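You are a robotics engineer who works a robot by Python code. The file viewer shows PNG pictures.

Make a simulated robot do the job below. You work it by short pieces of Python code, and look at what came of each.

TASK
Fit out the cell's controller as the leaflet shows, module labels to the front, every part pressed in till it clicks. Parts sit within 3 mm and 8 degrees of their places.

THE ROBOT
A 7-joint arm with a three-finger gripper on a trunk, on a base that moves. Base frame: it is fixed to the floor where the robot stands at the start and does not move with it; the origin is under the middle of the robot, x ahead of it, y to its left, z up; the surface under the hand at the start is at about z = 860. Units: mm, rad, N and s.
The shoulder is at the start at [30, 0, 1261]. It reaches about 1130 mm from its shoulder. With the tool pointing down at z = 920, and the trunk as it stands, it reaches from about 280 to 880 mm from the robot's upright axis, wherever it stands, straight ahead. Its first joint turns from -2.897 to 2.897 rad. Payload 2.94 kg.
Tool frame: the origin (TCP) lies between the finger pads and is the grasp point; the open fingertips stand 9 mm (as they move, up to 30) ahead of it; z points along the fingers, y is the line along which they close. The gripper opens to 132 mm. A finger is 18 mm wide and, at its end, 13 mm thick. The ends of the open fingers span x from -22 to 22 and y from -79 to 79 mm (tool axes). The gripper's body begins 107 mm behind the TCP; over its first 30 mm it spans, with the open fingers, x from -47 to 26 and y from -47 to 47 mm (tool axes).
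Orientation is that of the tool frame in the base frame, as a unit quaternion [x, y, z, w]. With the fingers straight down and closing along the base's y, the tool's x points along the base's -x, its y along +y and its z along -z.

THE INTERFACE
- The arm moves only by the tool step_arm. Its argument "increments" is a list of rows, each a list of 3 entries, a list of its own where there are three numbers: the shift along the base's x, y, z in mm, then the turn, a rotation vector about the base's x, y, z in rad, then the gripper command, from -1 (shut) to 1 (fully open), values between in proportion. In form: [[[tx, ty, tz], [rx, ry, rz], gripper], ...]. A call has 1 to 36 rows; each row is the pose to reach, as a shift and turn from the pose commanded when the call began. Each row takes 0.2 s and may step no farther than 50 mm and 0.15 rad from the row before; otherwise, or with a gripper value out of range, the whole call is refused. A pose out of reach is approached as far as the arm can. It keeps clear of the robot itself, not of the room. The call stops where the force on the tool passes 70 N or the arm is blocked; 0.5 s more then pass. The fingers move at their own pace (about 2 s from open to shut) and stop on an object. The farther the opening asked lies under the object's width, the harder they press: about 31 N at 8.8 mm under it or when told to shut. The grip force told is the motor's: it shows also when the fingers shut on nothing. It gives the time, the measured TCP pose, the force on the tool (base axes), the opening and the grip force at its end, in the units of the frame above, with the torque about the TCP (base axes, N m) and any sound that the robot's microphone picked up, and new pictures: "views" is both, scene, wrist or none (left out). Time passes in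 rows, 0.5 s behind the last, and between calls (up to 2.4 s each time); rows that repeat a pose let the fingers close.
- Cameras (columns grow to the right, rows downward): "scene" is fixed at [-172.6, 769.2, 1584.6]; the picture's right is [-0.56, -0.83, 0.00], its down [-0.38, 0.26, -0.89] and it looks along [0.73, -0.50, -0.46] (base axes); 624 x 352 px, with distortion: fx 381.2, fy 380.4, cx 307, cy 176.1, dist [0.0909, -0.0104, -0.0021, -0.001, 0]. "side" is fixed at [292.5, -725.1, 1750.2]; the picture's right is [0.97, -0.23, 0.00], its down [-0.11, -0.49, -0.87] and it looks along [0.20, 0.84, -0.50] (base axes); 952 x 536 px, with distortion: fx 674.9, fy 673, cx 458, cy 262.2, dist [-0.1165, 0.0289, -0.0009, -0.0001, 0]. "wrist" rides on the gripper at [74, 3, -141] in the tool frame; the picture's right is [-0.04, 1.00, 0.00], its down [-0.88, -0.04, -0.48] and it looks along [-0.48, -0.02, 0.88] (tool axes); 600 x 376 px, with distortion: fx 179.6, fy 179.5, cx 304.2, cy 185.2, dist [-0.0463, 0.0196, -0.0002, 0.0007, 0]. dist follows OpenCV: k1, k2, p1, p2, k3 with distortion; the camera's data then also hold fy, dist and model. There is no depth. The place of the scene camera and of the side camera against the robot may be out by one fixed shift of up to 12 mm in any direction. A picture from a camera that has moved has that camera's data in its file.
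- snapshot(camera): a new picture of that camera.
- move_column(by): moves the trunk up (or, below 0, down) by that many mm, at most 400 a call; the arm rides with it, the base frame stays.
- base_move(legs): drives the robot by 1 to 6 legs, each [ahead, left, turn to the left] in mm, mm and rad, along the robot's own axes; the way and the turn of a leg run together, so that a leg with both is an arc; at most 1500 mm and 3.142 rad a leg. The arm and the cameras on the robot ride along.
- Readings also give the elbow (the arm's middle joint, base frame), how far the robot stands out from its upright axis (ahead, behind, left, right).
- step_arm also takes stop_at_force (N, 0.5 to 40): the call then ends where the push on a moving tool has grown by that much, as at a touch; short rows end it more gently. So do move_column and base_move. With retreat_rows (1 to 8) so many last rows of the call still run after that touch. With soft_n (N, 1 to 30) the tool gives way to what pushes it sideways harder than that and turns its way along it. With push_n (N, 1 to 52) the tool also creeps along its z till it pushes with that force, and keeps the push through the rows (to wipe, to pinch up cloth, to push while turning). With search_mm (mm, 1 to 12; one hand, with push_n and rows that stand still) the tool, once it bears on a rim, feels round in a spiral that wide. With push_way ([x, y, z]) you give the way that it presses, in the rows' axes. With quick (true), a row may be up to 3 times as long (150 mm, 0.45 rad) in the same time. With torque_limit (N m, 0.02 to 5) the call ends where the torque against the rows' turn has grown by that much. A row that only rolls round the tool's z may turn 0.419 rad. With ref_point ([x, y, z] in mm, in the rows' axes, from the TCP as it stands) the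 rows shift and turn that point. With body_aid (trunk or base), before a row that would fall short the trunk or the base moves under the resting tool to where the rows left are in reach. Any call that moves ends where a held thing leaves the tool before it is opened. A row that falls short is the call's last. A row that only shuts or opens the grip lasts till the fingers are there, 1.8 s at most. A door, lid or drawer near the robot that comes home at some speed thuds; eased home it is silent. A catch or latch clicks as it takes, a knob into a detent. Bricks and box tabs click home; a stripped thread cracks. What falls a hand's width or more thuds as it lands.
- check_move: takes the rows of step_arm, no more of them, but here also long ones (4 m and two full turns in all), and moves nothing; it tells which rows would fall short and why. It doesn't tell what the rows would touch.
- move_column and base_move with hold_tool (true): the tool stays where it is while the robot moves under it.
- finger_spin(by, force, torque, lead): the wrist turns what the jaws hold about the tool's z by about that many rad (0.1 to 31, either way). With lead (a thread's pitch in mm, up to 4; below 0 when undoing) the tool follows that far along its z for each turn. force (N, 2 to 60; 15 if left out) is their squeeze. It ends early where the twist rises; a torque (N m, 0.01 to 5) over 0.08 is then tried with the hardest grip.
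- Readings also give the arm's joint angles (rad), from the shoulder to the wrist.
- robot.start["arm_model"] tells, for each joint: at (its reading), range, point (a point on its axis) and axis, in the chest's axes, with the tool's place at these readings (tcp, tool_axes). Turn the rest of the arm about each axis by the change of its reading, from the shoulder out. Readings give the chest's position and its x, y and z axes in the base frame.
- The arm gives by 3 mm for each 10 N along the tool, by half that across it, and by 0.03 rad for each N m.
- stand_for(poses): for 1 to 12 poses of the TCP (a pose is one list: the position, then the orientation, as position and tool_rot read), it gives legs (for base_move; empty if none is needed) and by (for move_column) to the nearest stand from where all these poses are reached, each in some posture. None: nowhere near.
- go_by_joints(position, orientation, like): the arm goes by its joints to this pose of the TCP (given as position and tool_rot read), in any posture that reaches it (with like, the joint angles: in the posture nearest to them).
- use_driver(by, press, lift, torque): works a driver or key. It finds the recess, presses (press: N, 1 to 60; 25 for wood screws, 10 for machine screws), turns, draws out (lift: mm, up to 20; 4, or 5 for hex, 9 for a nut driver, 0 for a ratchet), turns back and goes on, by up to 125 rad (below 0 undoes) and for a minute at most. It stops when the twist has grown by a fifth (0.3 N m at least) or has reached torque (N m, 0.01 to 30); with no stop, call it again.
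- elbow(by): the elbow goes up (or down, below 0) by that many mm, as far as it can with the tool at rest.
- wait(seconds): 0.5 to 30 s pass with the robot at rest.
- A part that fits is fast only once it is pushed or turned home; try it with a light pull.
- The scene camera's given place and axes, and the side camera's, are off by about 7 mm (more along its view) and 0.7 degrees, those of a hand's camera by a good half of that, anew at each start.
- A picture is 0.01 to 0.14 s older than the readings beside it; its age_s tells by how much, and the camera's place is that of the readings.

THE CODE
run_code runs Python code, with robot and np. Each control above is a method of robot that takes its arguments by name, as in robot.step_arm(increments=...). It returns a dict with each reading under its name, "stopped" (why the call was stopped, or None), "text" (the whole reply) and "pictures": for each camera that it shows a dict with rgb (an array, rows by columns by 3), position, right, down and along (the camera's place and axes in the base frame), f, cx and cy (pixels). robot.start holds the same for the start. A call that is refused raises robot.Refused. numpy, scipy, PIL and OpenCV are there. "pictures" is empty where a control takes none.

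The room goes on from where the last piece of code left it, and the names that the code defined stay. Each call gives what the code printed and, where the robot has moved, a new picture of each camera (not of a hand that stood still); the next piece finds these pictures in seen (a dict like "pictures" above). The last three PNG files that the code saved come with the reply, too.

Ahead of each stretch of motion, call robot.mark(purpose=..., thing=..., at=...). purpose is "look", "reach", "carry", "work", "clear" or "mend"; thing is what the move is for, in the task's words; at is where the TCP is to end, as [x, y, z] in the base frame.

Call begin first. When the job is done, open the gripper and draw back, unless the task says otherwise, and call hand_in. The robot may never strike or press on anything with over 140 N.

Request:
begin()

```text
The code runs in /workdir/runs/start0.
time_s: 0.0
position: [489.8, 59.6, 1183.6]
tool_rot: [-0.001, 1.0, -0.001, -0.001]
wrist_force: [0.1, 0.5, -0.4]
moment: [-0.03, -0.03, -0.01]
gripper_width: 132.2
grasp_force: 0.0
joint angles: [-0.126, 0.033, 0.272, 1.96, 0.0, 0.874, 0.126]
elbow: [144.7, 12.7, 1683.8]
trunk travel left (down, up): [-325.0, 215.0]
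robot x, y, heading: [-1.8, 0.3, 0.002]
stands out: [545.0, 270.0, 277.0, 270.0]
chest position: [4.8, 1.1, 1259.0]
chest axes: [[1.0, 0.0, -0.0035], [0.0, 1.0, -0.0013], [0.0035, 0.0013, 1.0]]
at 0 s; pictures: scene, wrist, side
```

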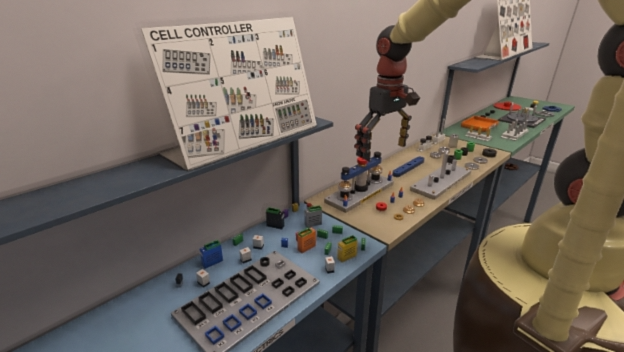

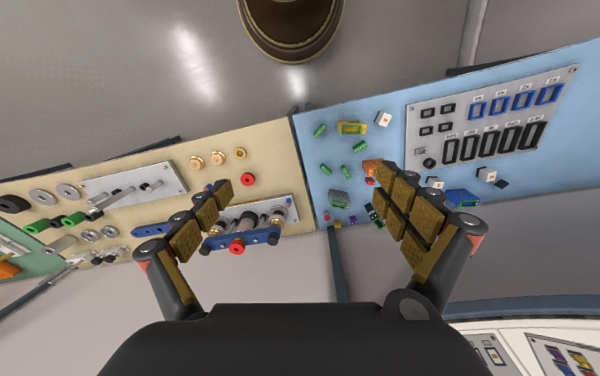

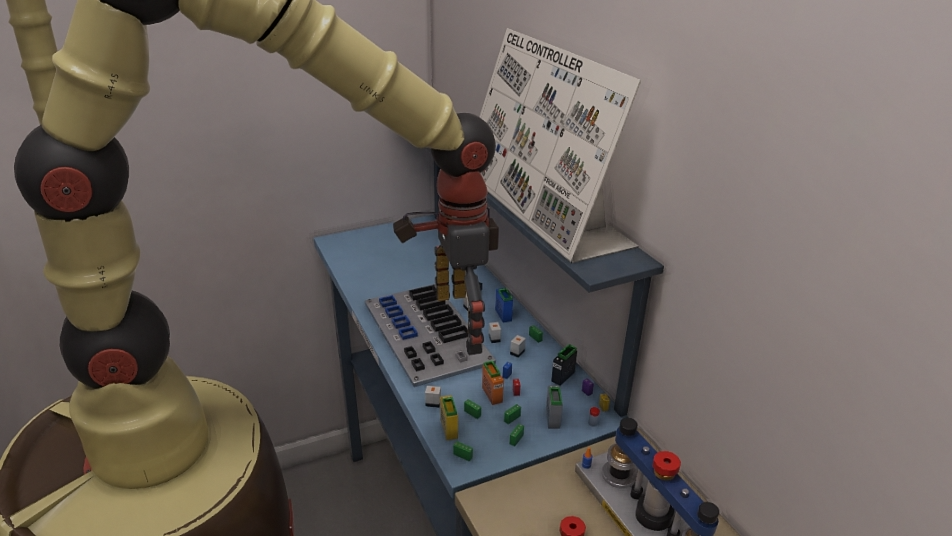

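```python
import cv2, json
from PIL import Image
print(robot.start.keys())
for k,v in robot.start.items():
    if k not in('pictures','text'): print(k, v)
P=robot.start['pictures']
for n,p in P.items():
    print(n,{k:(v if k!='rgb' else v.shape) for k,v in p.items()})
def crop(p,box,s,name):
    im=Image.fromarray(p['rgb']).crop(box)
    im=im.resize((int(im.width*s),int(im.height*s)),Image.LANCZOS); im.save(name); return im
crop(P['scene'],(130,10,330,180),6,'a.png')
crop(P['side'],(470,20,650,270),5,'b.png')
crop(P['side'],(350,260,640,480),4.5,'c.png')
```

```text
dict_keys(['stopped', 'text', 'time_s', 'position', 'tool_rot', 'wrist_force', 'moment', 'gripper_width', 'grasp_force', 'joint angles', 'elbow', 'trunk travel left (down, up)', 'robot x, y, heading', 'stands out', 'chest position', 'chest axes', 'pictures', 'arm_model'])
stopped None
time_s 0.0
position [489.8, 59.6, 1183.6]
tool_rot [-0.001, 1.0, -0.001, -0.001]
wrist_force [0.1, 0.5, -0.4]
moment [-0.03, -0.03, -0.01]
gripper_width 132.2
grasp_force 0.0
joint angles [-0.126, 0.033, 0.272, 1.96, 0.0, 0.874, 0.126]
elbow [144.7, 12.7, 1683.8]
trunk travel left (down, up) [-325.0, 215.0]
robot x, y, heading [-1.8, 0.3, 0.002]
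stands out [545.0, 270.0, 277.0, 270.0]
chest position [4.8, 1.1, 1259.0]
chest axes [[1.0, 0.0, -0.0035], [0.0, 1.0, -0.0013], [0.0035, 0.0013, 1.0]]
arm_model {'at': [-0.12566, 0.03334, 0.2721, 1.96, 0.0, 0.87371, 0.12566], 'range': [[-2.86234, 2.86234], [-1.46608, 2.05949], [-0.45379, 1.65806], [0.03491, 2.56563], [-2.86234, 2.86234], [-2.00713, 2.00713], [-3.00197, 3.00197]], 'point': [[26.2, -1.4, -176.8], [25.6, -1.7, 1.2], [32.2, -1.0, 224.7], [137.5, 12.1, 425.8], [264.8, 28.2, 373.7], [479.4, 55.5, 194.8], [479.8, 55.6, 124.8]], 'axis': [[0.0035, 0.0013, -1.0], [-0.1253, 0.9921, 0.0009], [-0.1253, 0.9921, 0.0009], [-0.1253, 0.9921, 0.0009], [0.7646, 0.0971, -0.6372], [-0.1253, 0.9921, 0.0008], [0.006, 0.0016, -1.0]], 'slides': [False, False, False, False, False, False, False], 'tcp': [481.0, 55.9, -73.2], 'tool_axes': [[-1.0, 0.0, -0.006], [0.0, 1.0, 0.0016], [0.006, 0.0016, -1.0]]}
scene {'position': array([-172.6,  769.2, 1584.6]), 'right': array([-0.5648, -0.8252,  0.    ]), 'down': array([-0.3783,  0.2589, -0.8888]), 'along': array([ 0.7334, -0.502 , -0.4584]), 'f': 381.2, 'cx': 307.0, 'cy': 176.1, 'fy': 380.4, 'dist': array([ 0.0909, -0.0104, -0.0021, -0.001 ,  0.    ]), 'model': 'radial', 'age_s': 0.085, 'rgb': (352, 624, 3)}
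wrist {'position': array([ 416.1,   63.2, 1324. ]), 'right': array([ 4.230e-02,  9.991e-01, -6.000e-04]), 'down': array([ 0.8793, -0.037 ,  0.4747]), 'along': array([ 0.4742, -0.0206, -0.8801]), 'f': 179.6, 'cx': 304.2, 'cy': 185.2, 'fy': 179.5, 'dist': array([-0.0463,  0.0196, -0.0002,  0.0007,  0.    ]), 'model': 'radial', 'age_s': 0.024, 'rgb': (376, 600, 3)}
side {'position': array([ 292.5, -725.1, 1750.2]), 'right': array([ 0.9743, -0.2251,  0.    ]), 'down': array([-0.1122, -0.4856, -0.867 ]), 'along': array([ 0.1952,  0.8447, -0.4984]), 'f': 674.9, 'cx': 458.0, 'cy': 262.2, 'fy': 673.0, 'dist': array([-1.165e-01,  2.890e-02, -9.000e-04, -1.000e-04,  0.000e+00]), 'model': 'radial', 'age_s': 0.042, 'rgb': (536, 952, 3)}
at 0 s; pictures: a.png, b.png, c.png
```

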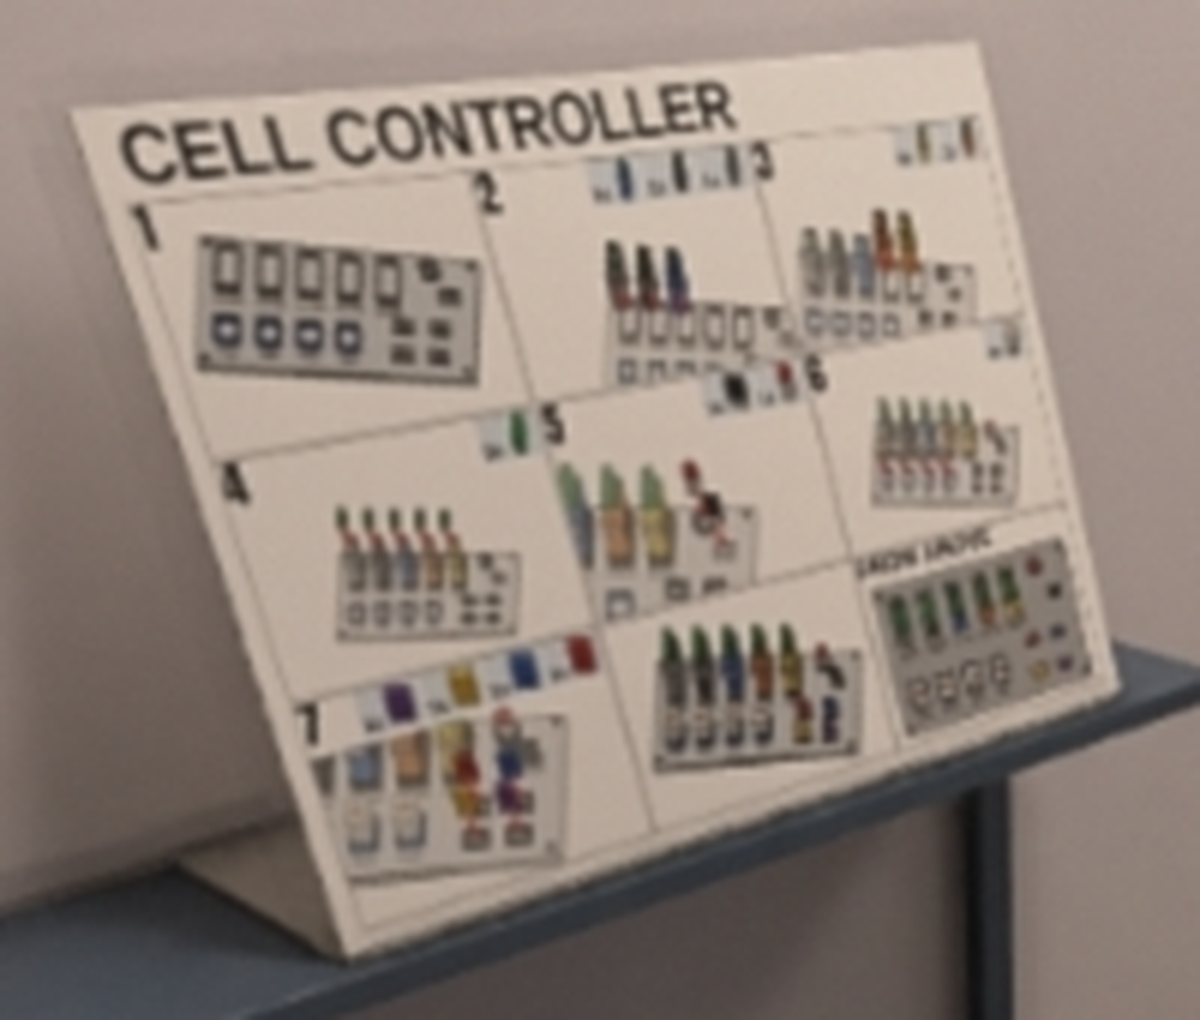

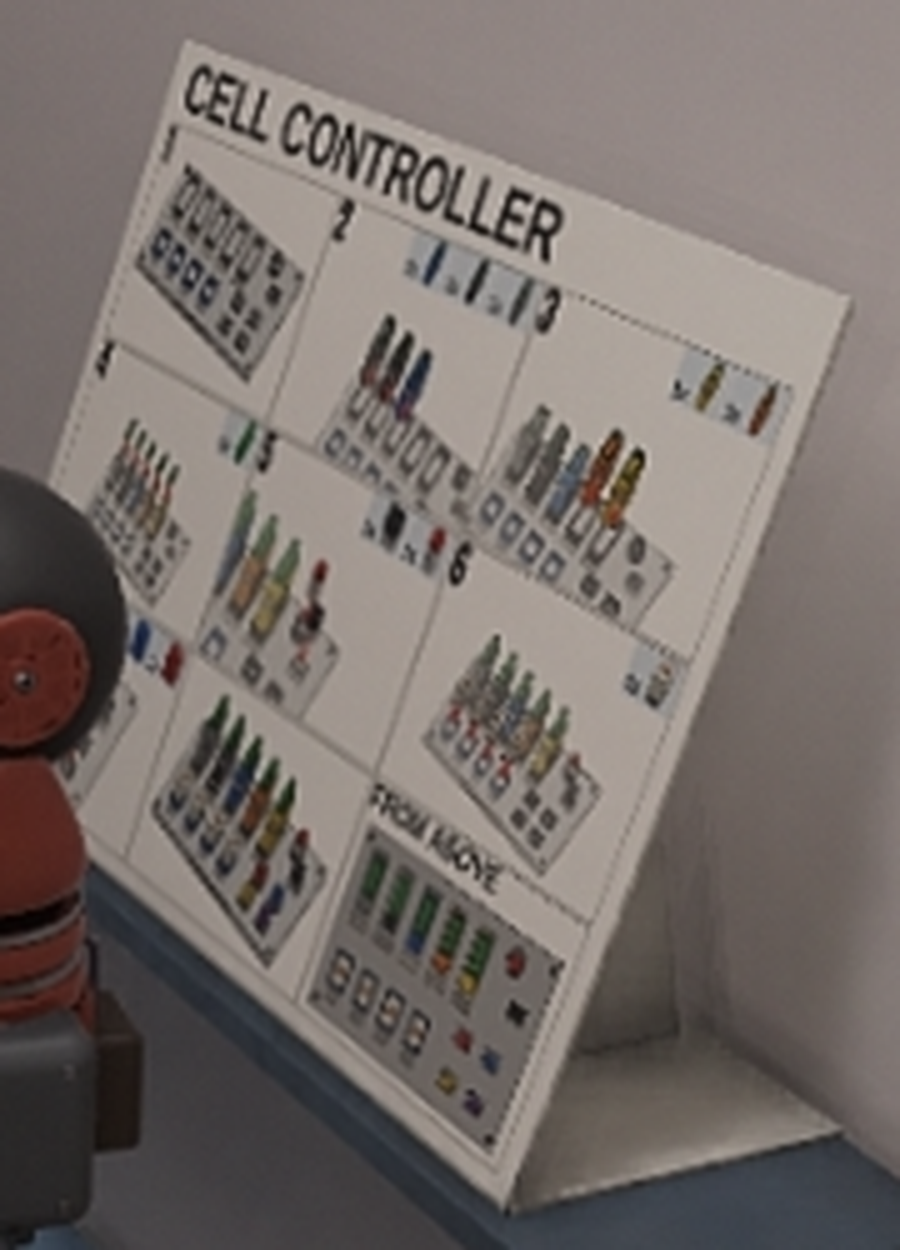

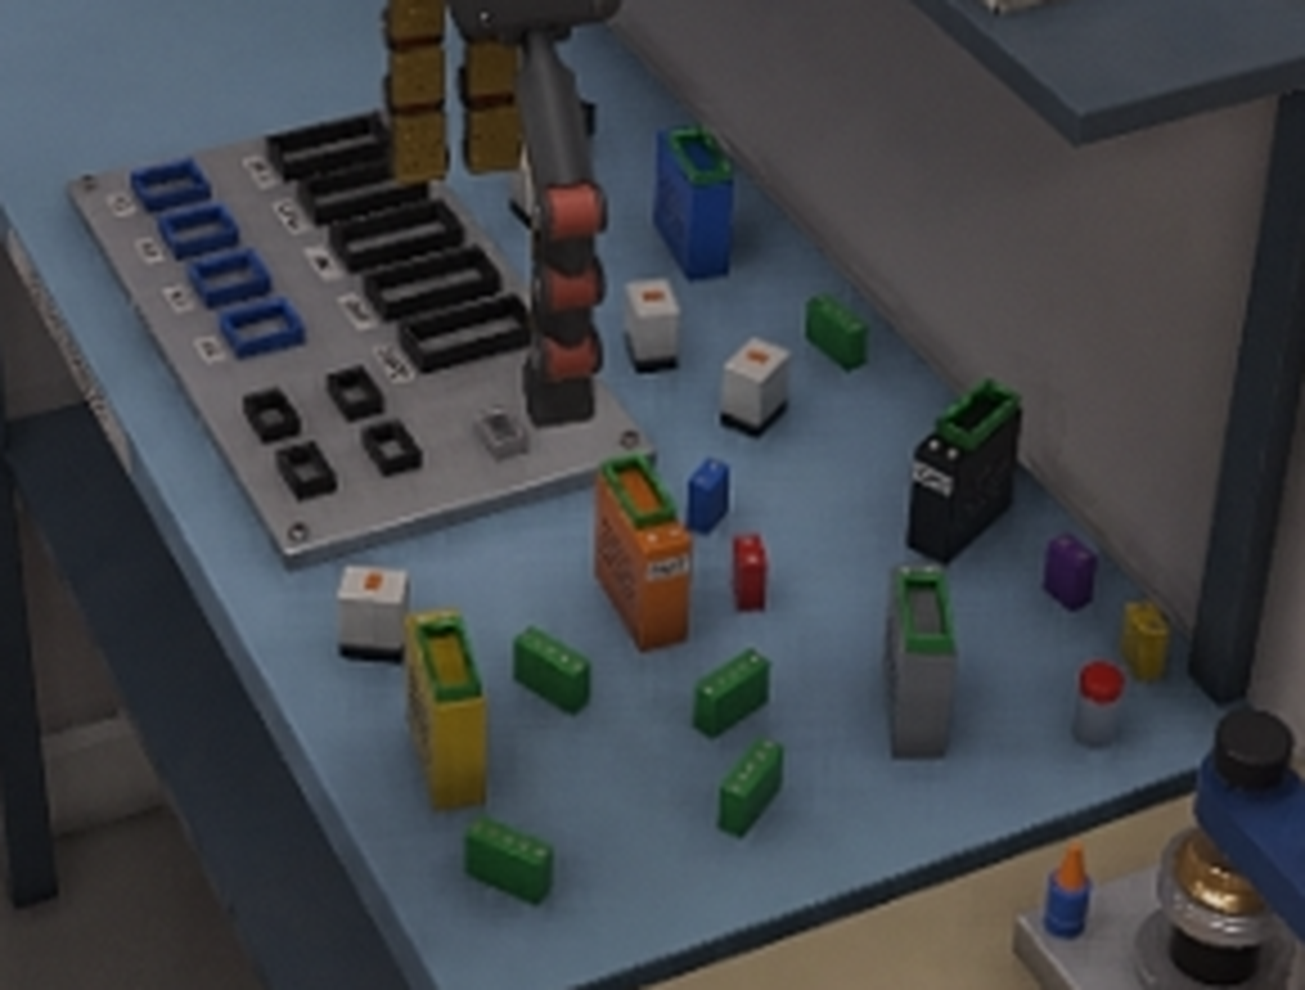

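```python
def snap(cam,n=6):
    ps=[robot.snapshot(camera=cam)['pictures'][cam] for _ in range(n)]
    p=dict(ps[-1]); p['rgb']=np.clip(np.mean([q['rgb'].astype(float) for q in ps],0)+.5,0,255).astype(np.uint8); return p
S0={c:snap(c,8) for c in('scene','side','wrist')}
def crop(p,box,s,name,g=1.0):
    a=p['rgb']
    if g!=1: a=(255*(a/255.)**g).astype(np.uint8)
    im=Image.fromarray(a).crop(box)
    im=im.resize((int(im.width*s),int(im.height*s)),Image.BICUBIC); im.save(name); return im
crop(S0['scene'],(160,190,390,352),6,'a.png',.8)
crop(S0['wrist'],(290,50,600,240),5,'b.png',.8)
crop(S0['side'],(350,260,640,480),5,'c.png',.8)
```

```text
at 0 s; pictures: a.png, b.png, c.png
```

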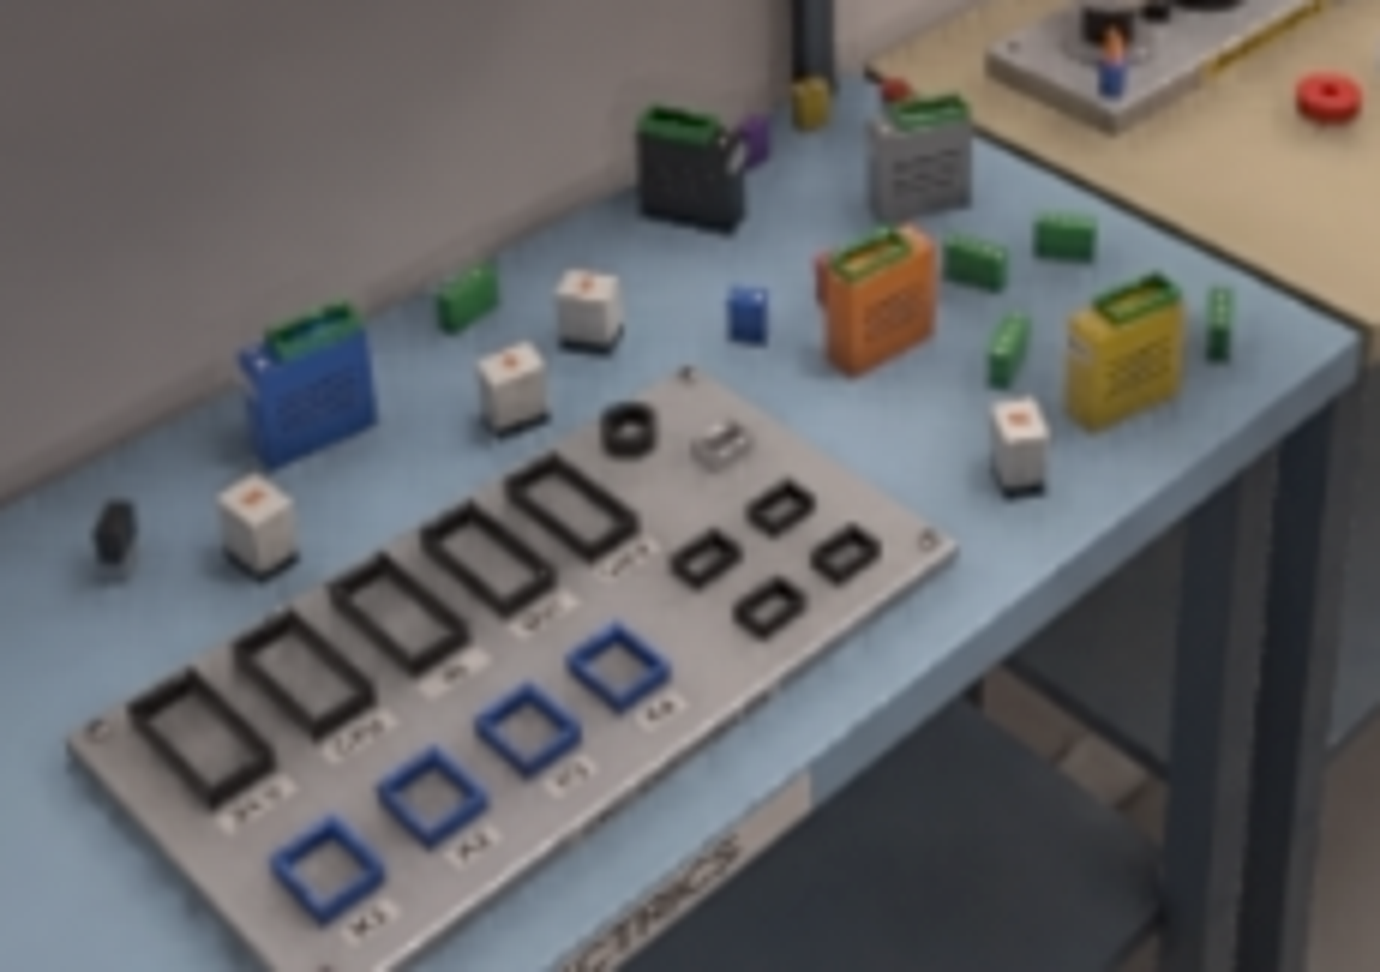

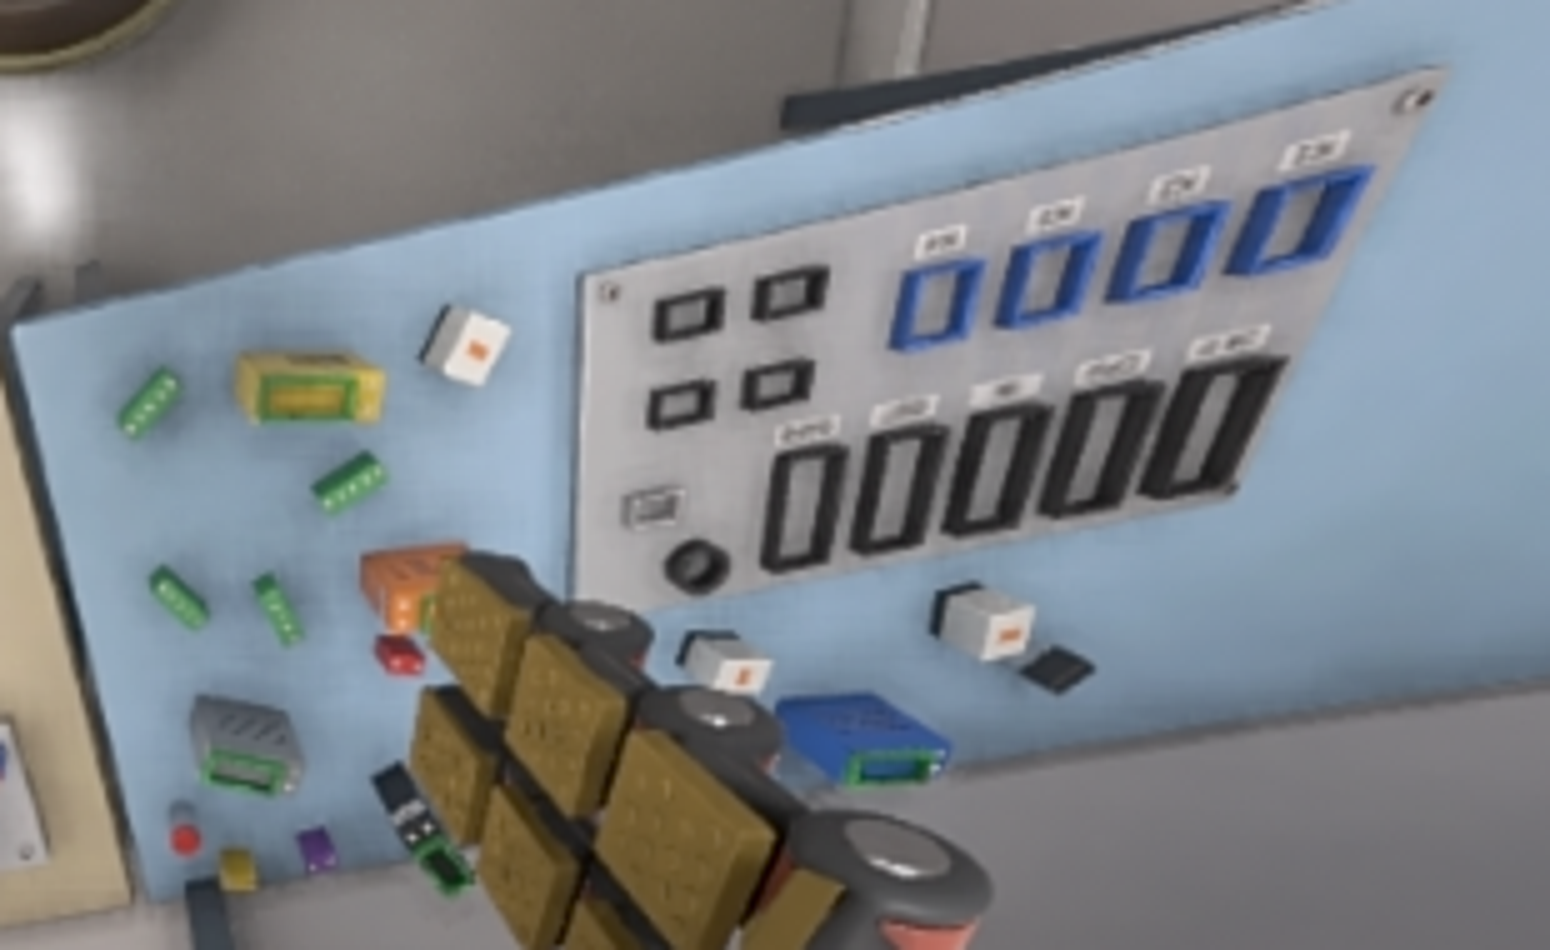

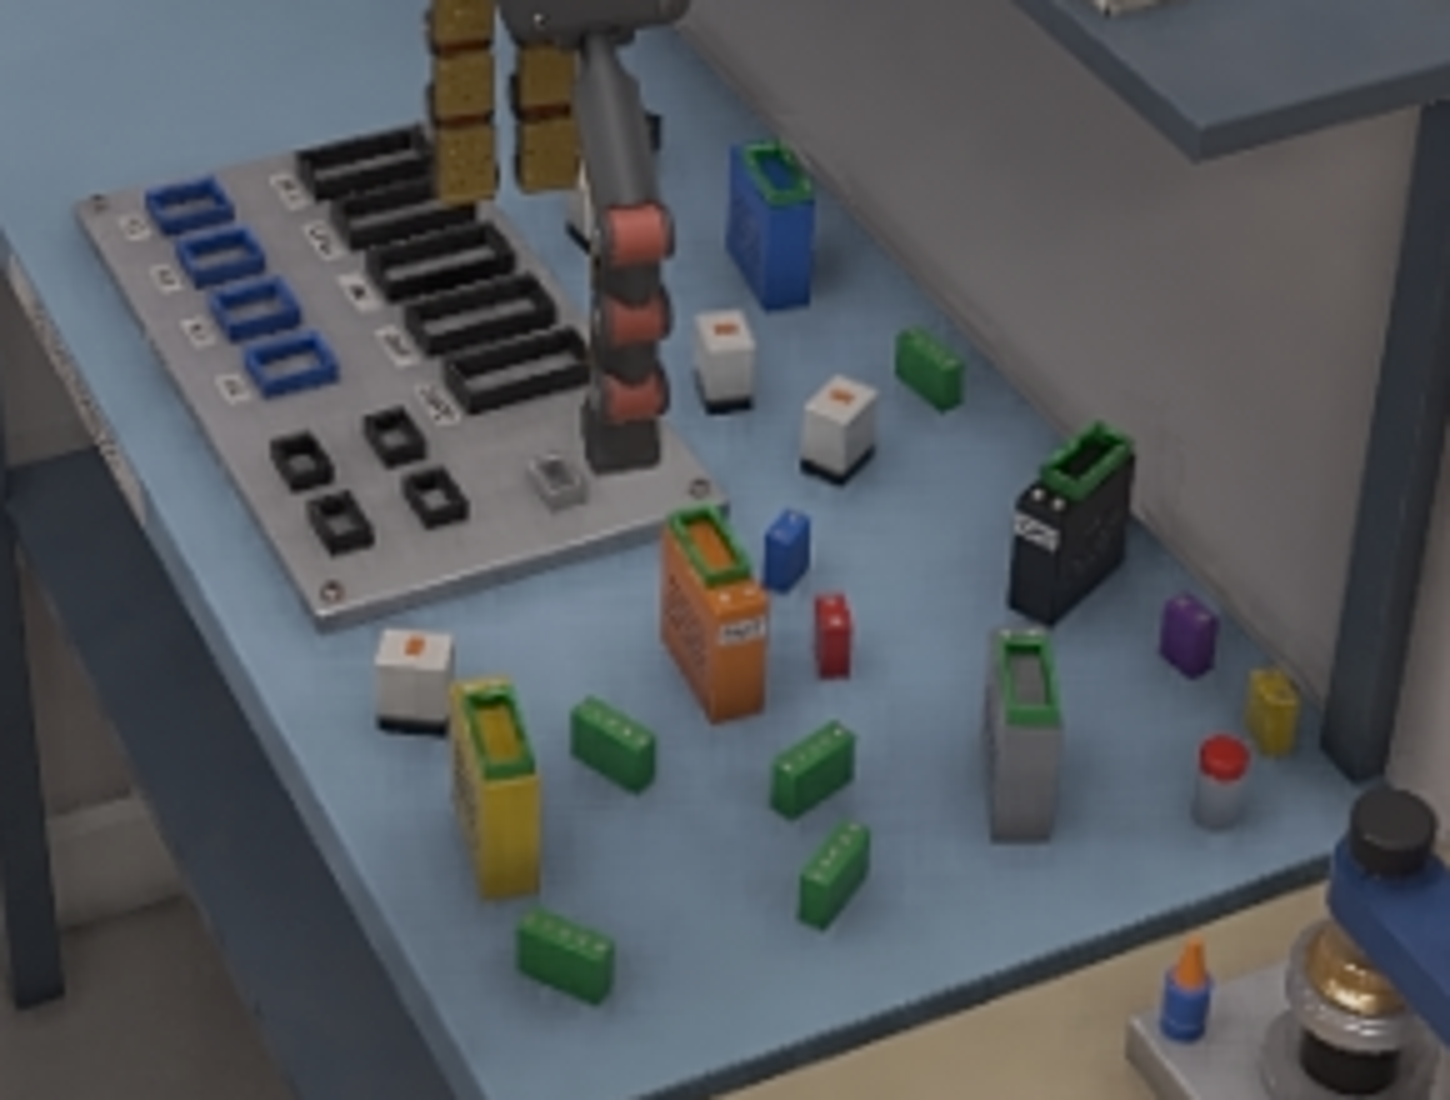

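```python
from scipy.spatial.transform import Rotation as Rot
from scipy.optimize import least_squares
def K(p): return np.array([[p['f'],0,p['cx']],[0,p.get('fy',p['f']),p['cy']],[0,0,1.]])
def Rm(p):
    R=np.array([p['right'],p['down'],p['along']],float); u,s,v=np.linalg.svd(R); return u@v
def proj(p,X):
    X=np.asarray(X,float); sh=X.shape[:-1]
    c=(X.reshape(-1,3)-p['position'])@Rm(p).T
    x=c[:,0]/c[:,2]; y=c[:,1]/c[:,2]; k1,k2,p1,p2,k3=p['dist']
    r2=x*x+y*y; d=1+k1*r2+k2*r2**2+k3*r2**3
    xd=x*d+2*p1*x*y+p2*(r2+2*x*x); yd=y*d+p1*(r2+2*y*y)+2*p2*x*y
    return np.stack([p['f']*xd+p['cx'],p['fy']*yd+p['cy']],-1).reshape(sh+(2,))
def ray(p,uv):
    uv=np.asarray(uv,float).reshape(-1,1,2)
    n=cv2.undistortPointsIter(uv,K(p),np.array(p['dist'],float),None,None,(3,50,1e-9)).reshape(-1,2)
    d=np.c_[n,np.ones(len(n))]@Rm(p); return d/np.linalg.norm(d,axis=1)[:,None]
def onz(p,uv,z):
    d=ray(p,uv); t=(z-p['position'][2])/d[:,2]; return p['position']+d*t[:,None]
def tri(obs):
    A=np.zeros((3,3)); b=np.zeros(3)
    for p,uv in obs:
        d=ray(p,uv)[0]; M=np.eye(3)-np.outer(d,d); A+=M; b+=M@p['position']
    X=np.linalg.solve(A,b); return X,[np.round(proj(p,X)-uv,1) for p,uv in obs]
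def c2(box,s,xy): return (np.array(xy,float)+.5)/s-.5+np.array(box[:2])
sc=[c2((130,10),6,q) for q in[(72,108),(977,42),(1120,690),(347,957)]]
sd=[c2((470,20),5,q) for q in[(187,40),(850,297),(508,1212)]]
L=[tri([(S0['scene'],a),(S0['side'],b)]) for a,b in zip(sc,sd)]
print(L)
def rect(p,O,U,V,w,h,s):
    a,b=np.meshgrid(np.arange(int(w*s))/s,np.arange(int(h*s))/s)
    X=O+a[...,None]*U+b[...,None]*V
    uv=proj(p,X).astype(np.float32)
    return cv2.remap(p['rgb'],uv[...,0],uv[...,1],cv2.INTER_CUBIC)
O=L[0][0];U=L[1][0]-O;V=L[2][0]-L[1][0];w=np.linalg.norm(U);h=np.linalg.norm(V);U=U/w;V=V/h
print(w,h,U,V)
for n,f in(('scene','a.png'),('side','b.png')):
    a=rect(S0[n],O,U,V,w,h,3); a=np.clip(a*1.35,0,255).astype(np.uint8); Image.fromarray(a).save(f)
```

```text
[(array([ 690.51079702,  574.42083013, 1495.25512923]), [array([-1.1, -3. ]), array([-0.3,  2.8])]), (array([ 773.02067703,  170.42752444, 1493.241833  ]), [array([-0.5, -1.8]), array([-0.7,  3.1])]), (array([ 682.5873057 ,  151.27098476, 1209.21615936]), [array([0., 0.]), array([ 0., -0.])])]
412.3378768708693 298.69005833739897 [ 0.2001026  -0.97976278 -0.00488264] [-0.30276659 -0.06413518 -0.95090434]
at 0 s; pictures: a.png, b.png
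```

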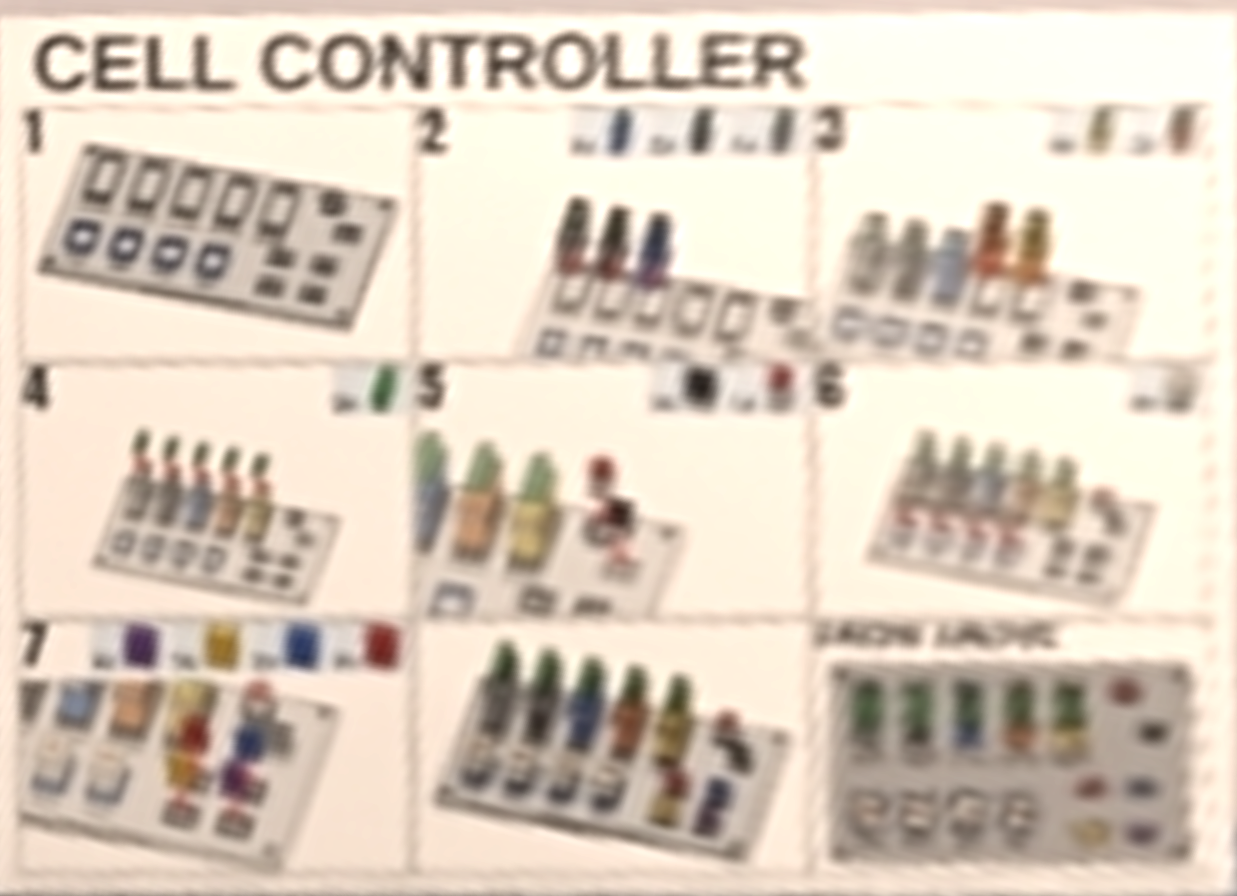

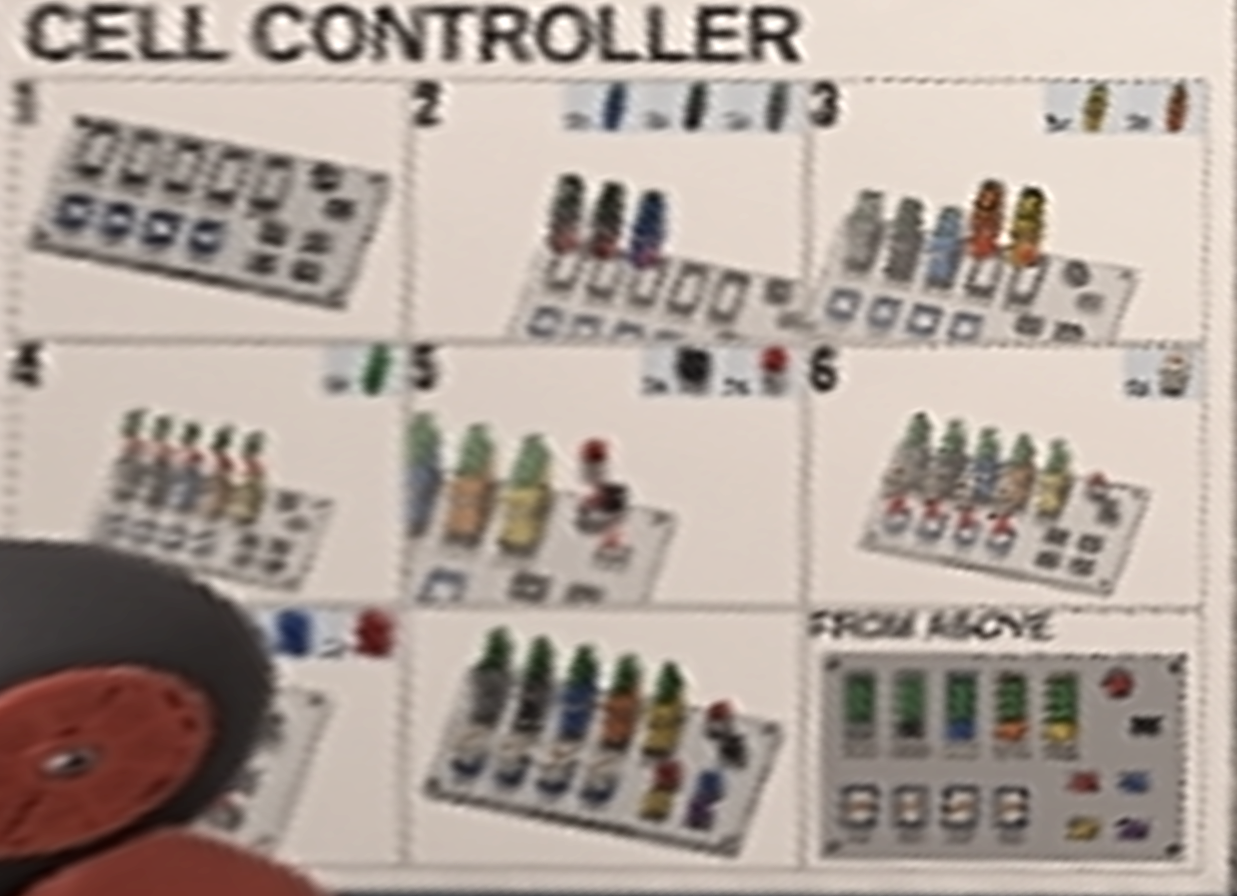

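```python
import time, os
print(os.cpu_count())
# board corner screws in three cameras
scb=lambda q:c2((160,190),6,q); wrb=lambda q:c2((290,50),5,q); sdb=lambda q:c2((350,260),5,q)
pts={'FR':[('scene',scb((929,541))),('wrist',wrb((609,291))),('side',sdb((332,592)))],
'BR':[('scene',scb((687,374))),('side',sdb((700,488)))],
'FL':[('wrist',wrb((1414,100))),('side',sdb((98,203)))],
'BL':[('scene',scb((96,729))),('wrist',wrb((1226,488)))],
'K4':[('scene',scb((618,660))),('wrist',wrb((943,305))),('side',sdb((291,357)))],
'K1':[('scene',scb((326,865))),('wrist',wrb((1308,222))),('side',sdb((189,200)))],
'rel':[('scene',scb((1019,418))),('wrist',wrb((479,351))),('side',sdb((415,647)))],
'bat':[('scene',scb((895,88))),('wrist',wrb((185,840))),('side',sdb((1224,753)))],
'tc':[('scene',scb((1362,333))),('wrist',wrb((14,327)))],
}
for k,o in pts.items(): print(k,tri([(S0[c],u) for c,u in o]))
def ortho(p,x0,x1,y0,y1,z,s):
    # picture: up = +x, left = +y
    return rect(p,np.array([x1,y1,z]),np.array([0,-1.,0]),np.array([-1.,0,0]),y1-y0,x1-x0,s)
for n,f in(('scene','a.png'),('side','b.png'),('wrist','c.png')):
    Image.fromarray(ortho(S0[n],330,800,30,760,860,2)).save(f)
```

```text
2
FR (array([455.03736803, 314.75530697, 876.76291699]), [array([ 0.3, -0.2]), array([ 2.5, -3.6]), array([4.2, 0.8])])
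BR (array([609.10286263, 348.3545523 , 880.38675768]), [array([0.3, 0.4]), array([ 0.5, -0.6])])
FL (array([399.78270802, 677.78778797, 837.37100225]), [array([ 7.7, -4.8]), array([3.1, 1.7])])
BL (array([566.48088144, 647.36321992, 875.29227501]), [array([-1.4, -1.7]), array([-1.5, -1.7])])
K4 (array([464.09098442, 465.3976012 , 885.98602284]), [array([-0.2, -0.4]), array([ 2.9, -4.4]), array([4. , 0.6])])
K1 (array([438.2478723 , 600.75273024, 886.46659747]), [array([-0.8, -0.7]), array([ 4. , -5.8]), array([3.8, 0.3])])
rel (array([476.45213719, 248.37897318, 899.74720848]), [array([ 0.6, -0.3]), array([ 2.4, -3.6]), array([4.5, 0.6])])
bat (array([753.0138767 , 123.29829998, 897.01037022]), [array([ 1.2, -1.1]), array([ 2.6, -1.8]), array([3.2, 1.1])])
tc (array([471.32149098,  31.88326082, 856.8035186 ]), [array([0.2, 0. ]), array([0.1, 0.2])])
at 0 s; pictures: a.png, b.png, c.png
```

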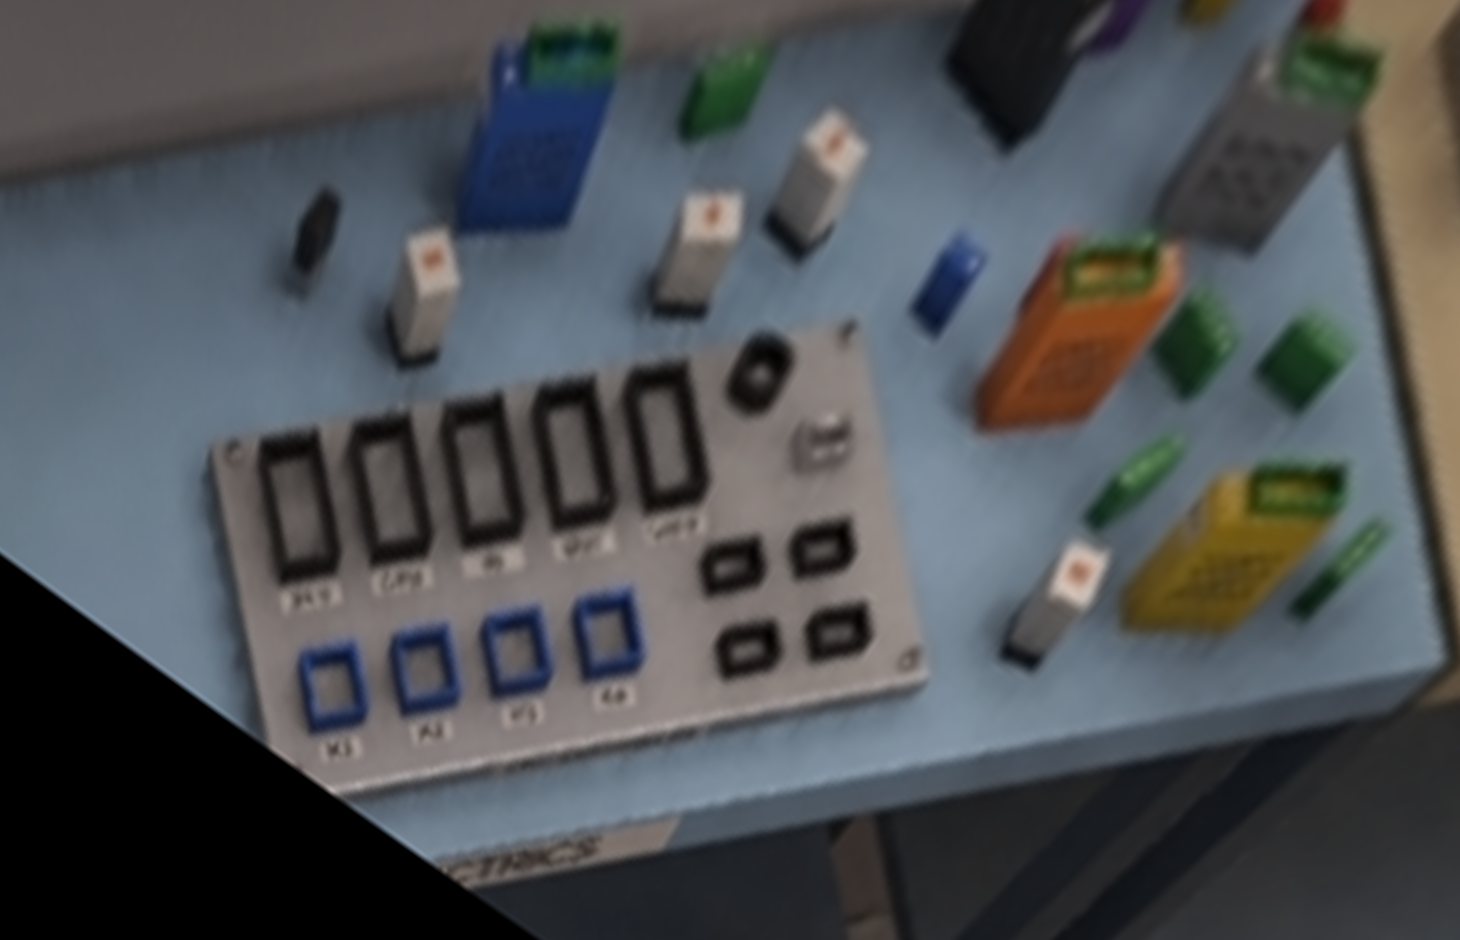

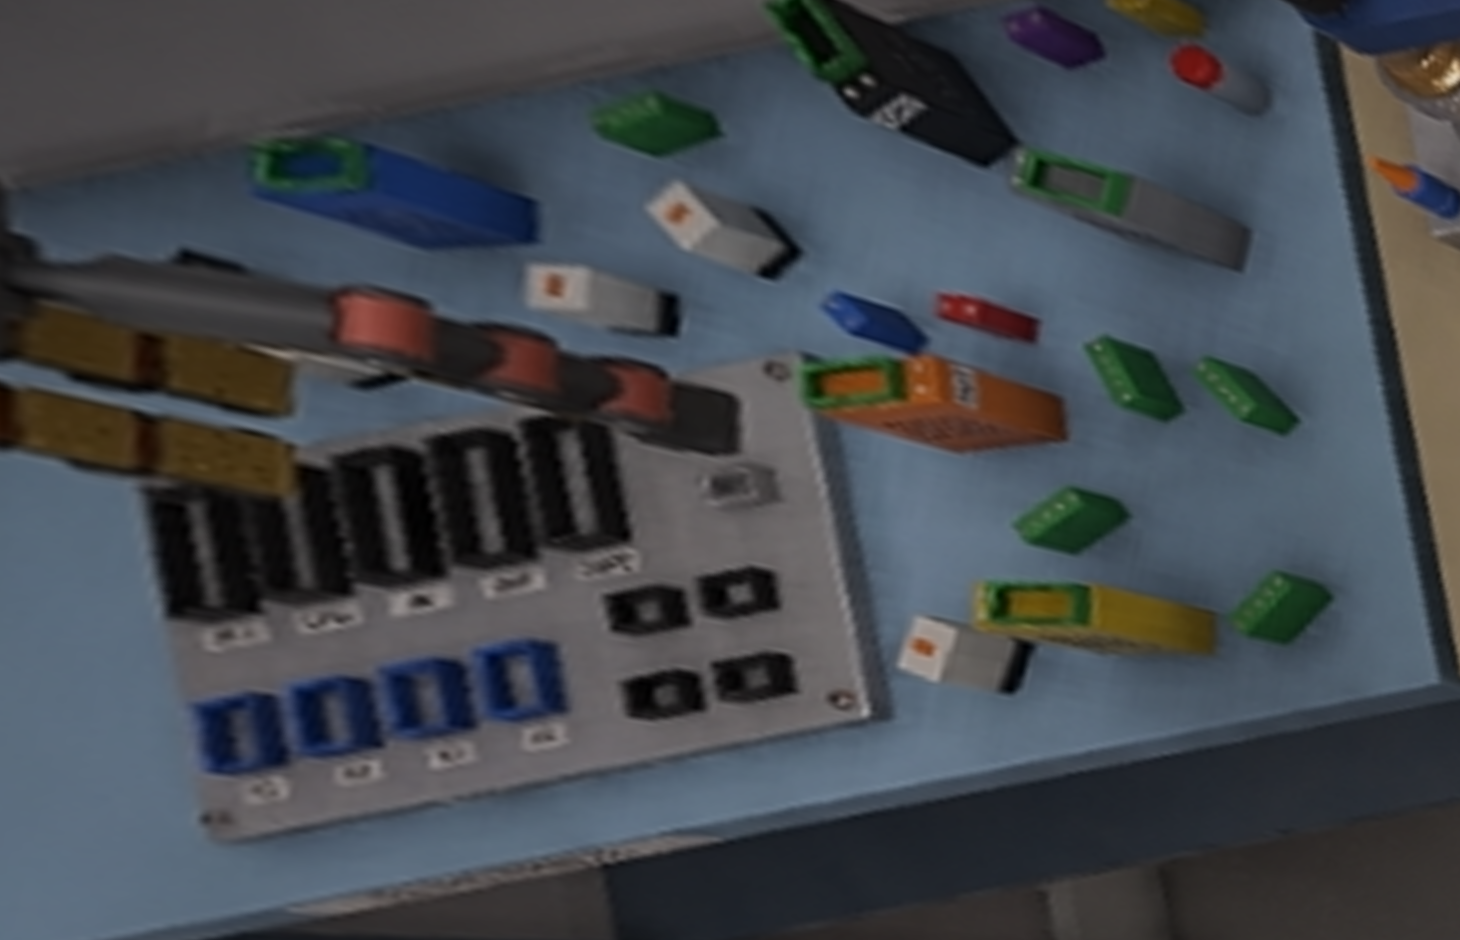

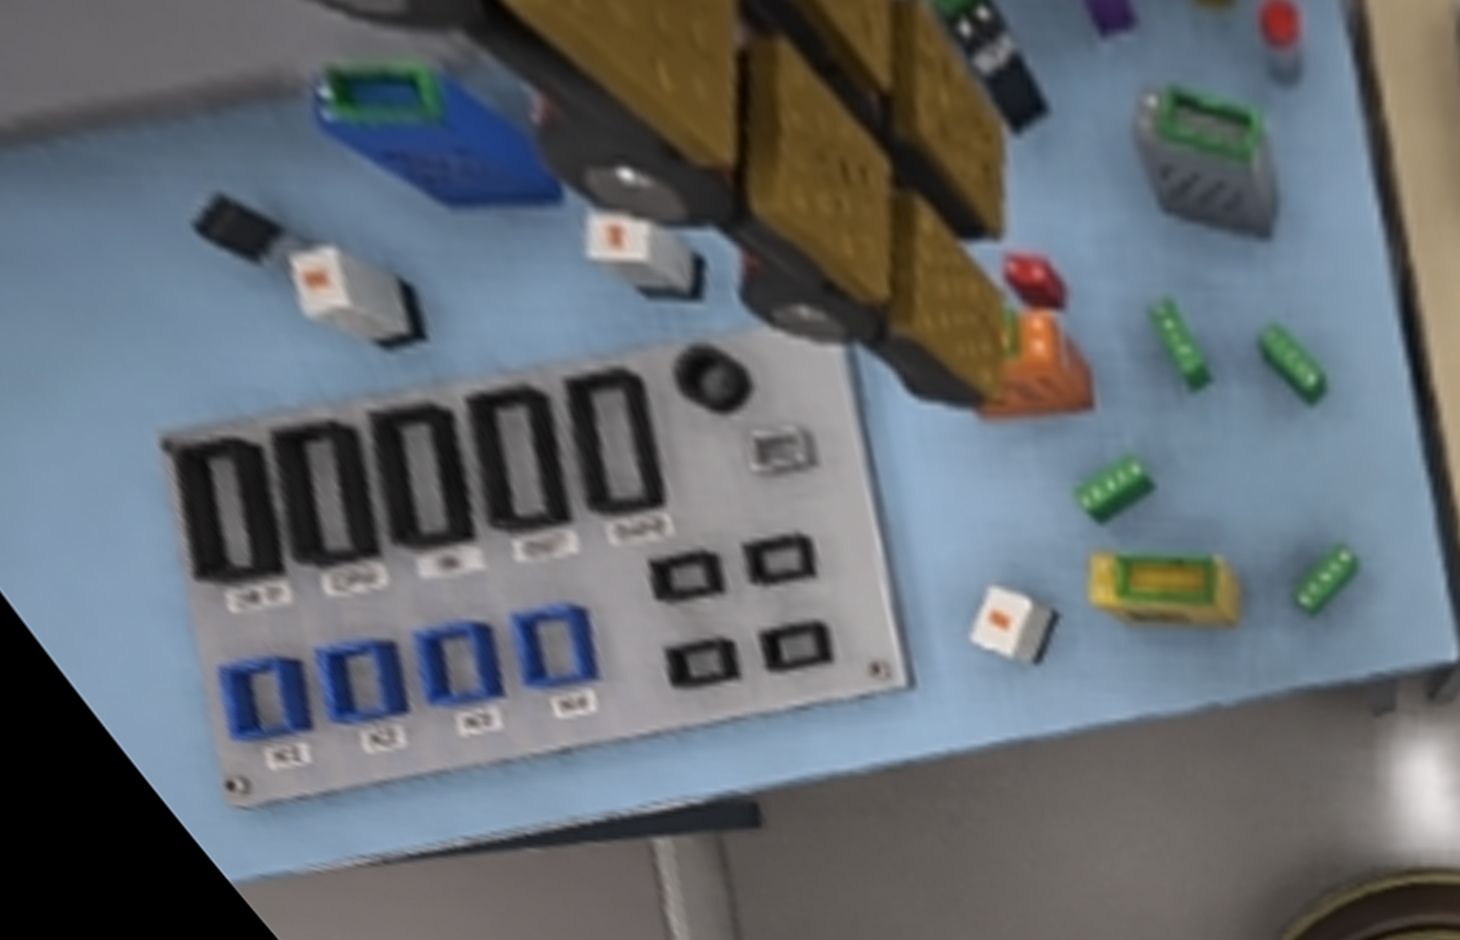

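```python
crop(S0['scene'],(270,90,430,220),8,'a.png',.8)
crop(S0['side'],(380,100,680,370),4.5,'b.png',.7)
crop(S0['scene'],(330,10,450,190),7,'c.png',.7)
```

```text
at 0 s; pictures: a.png, b.png, c.png
```

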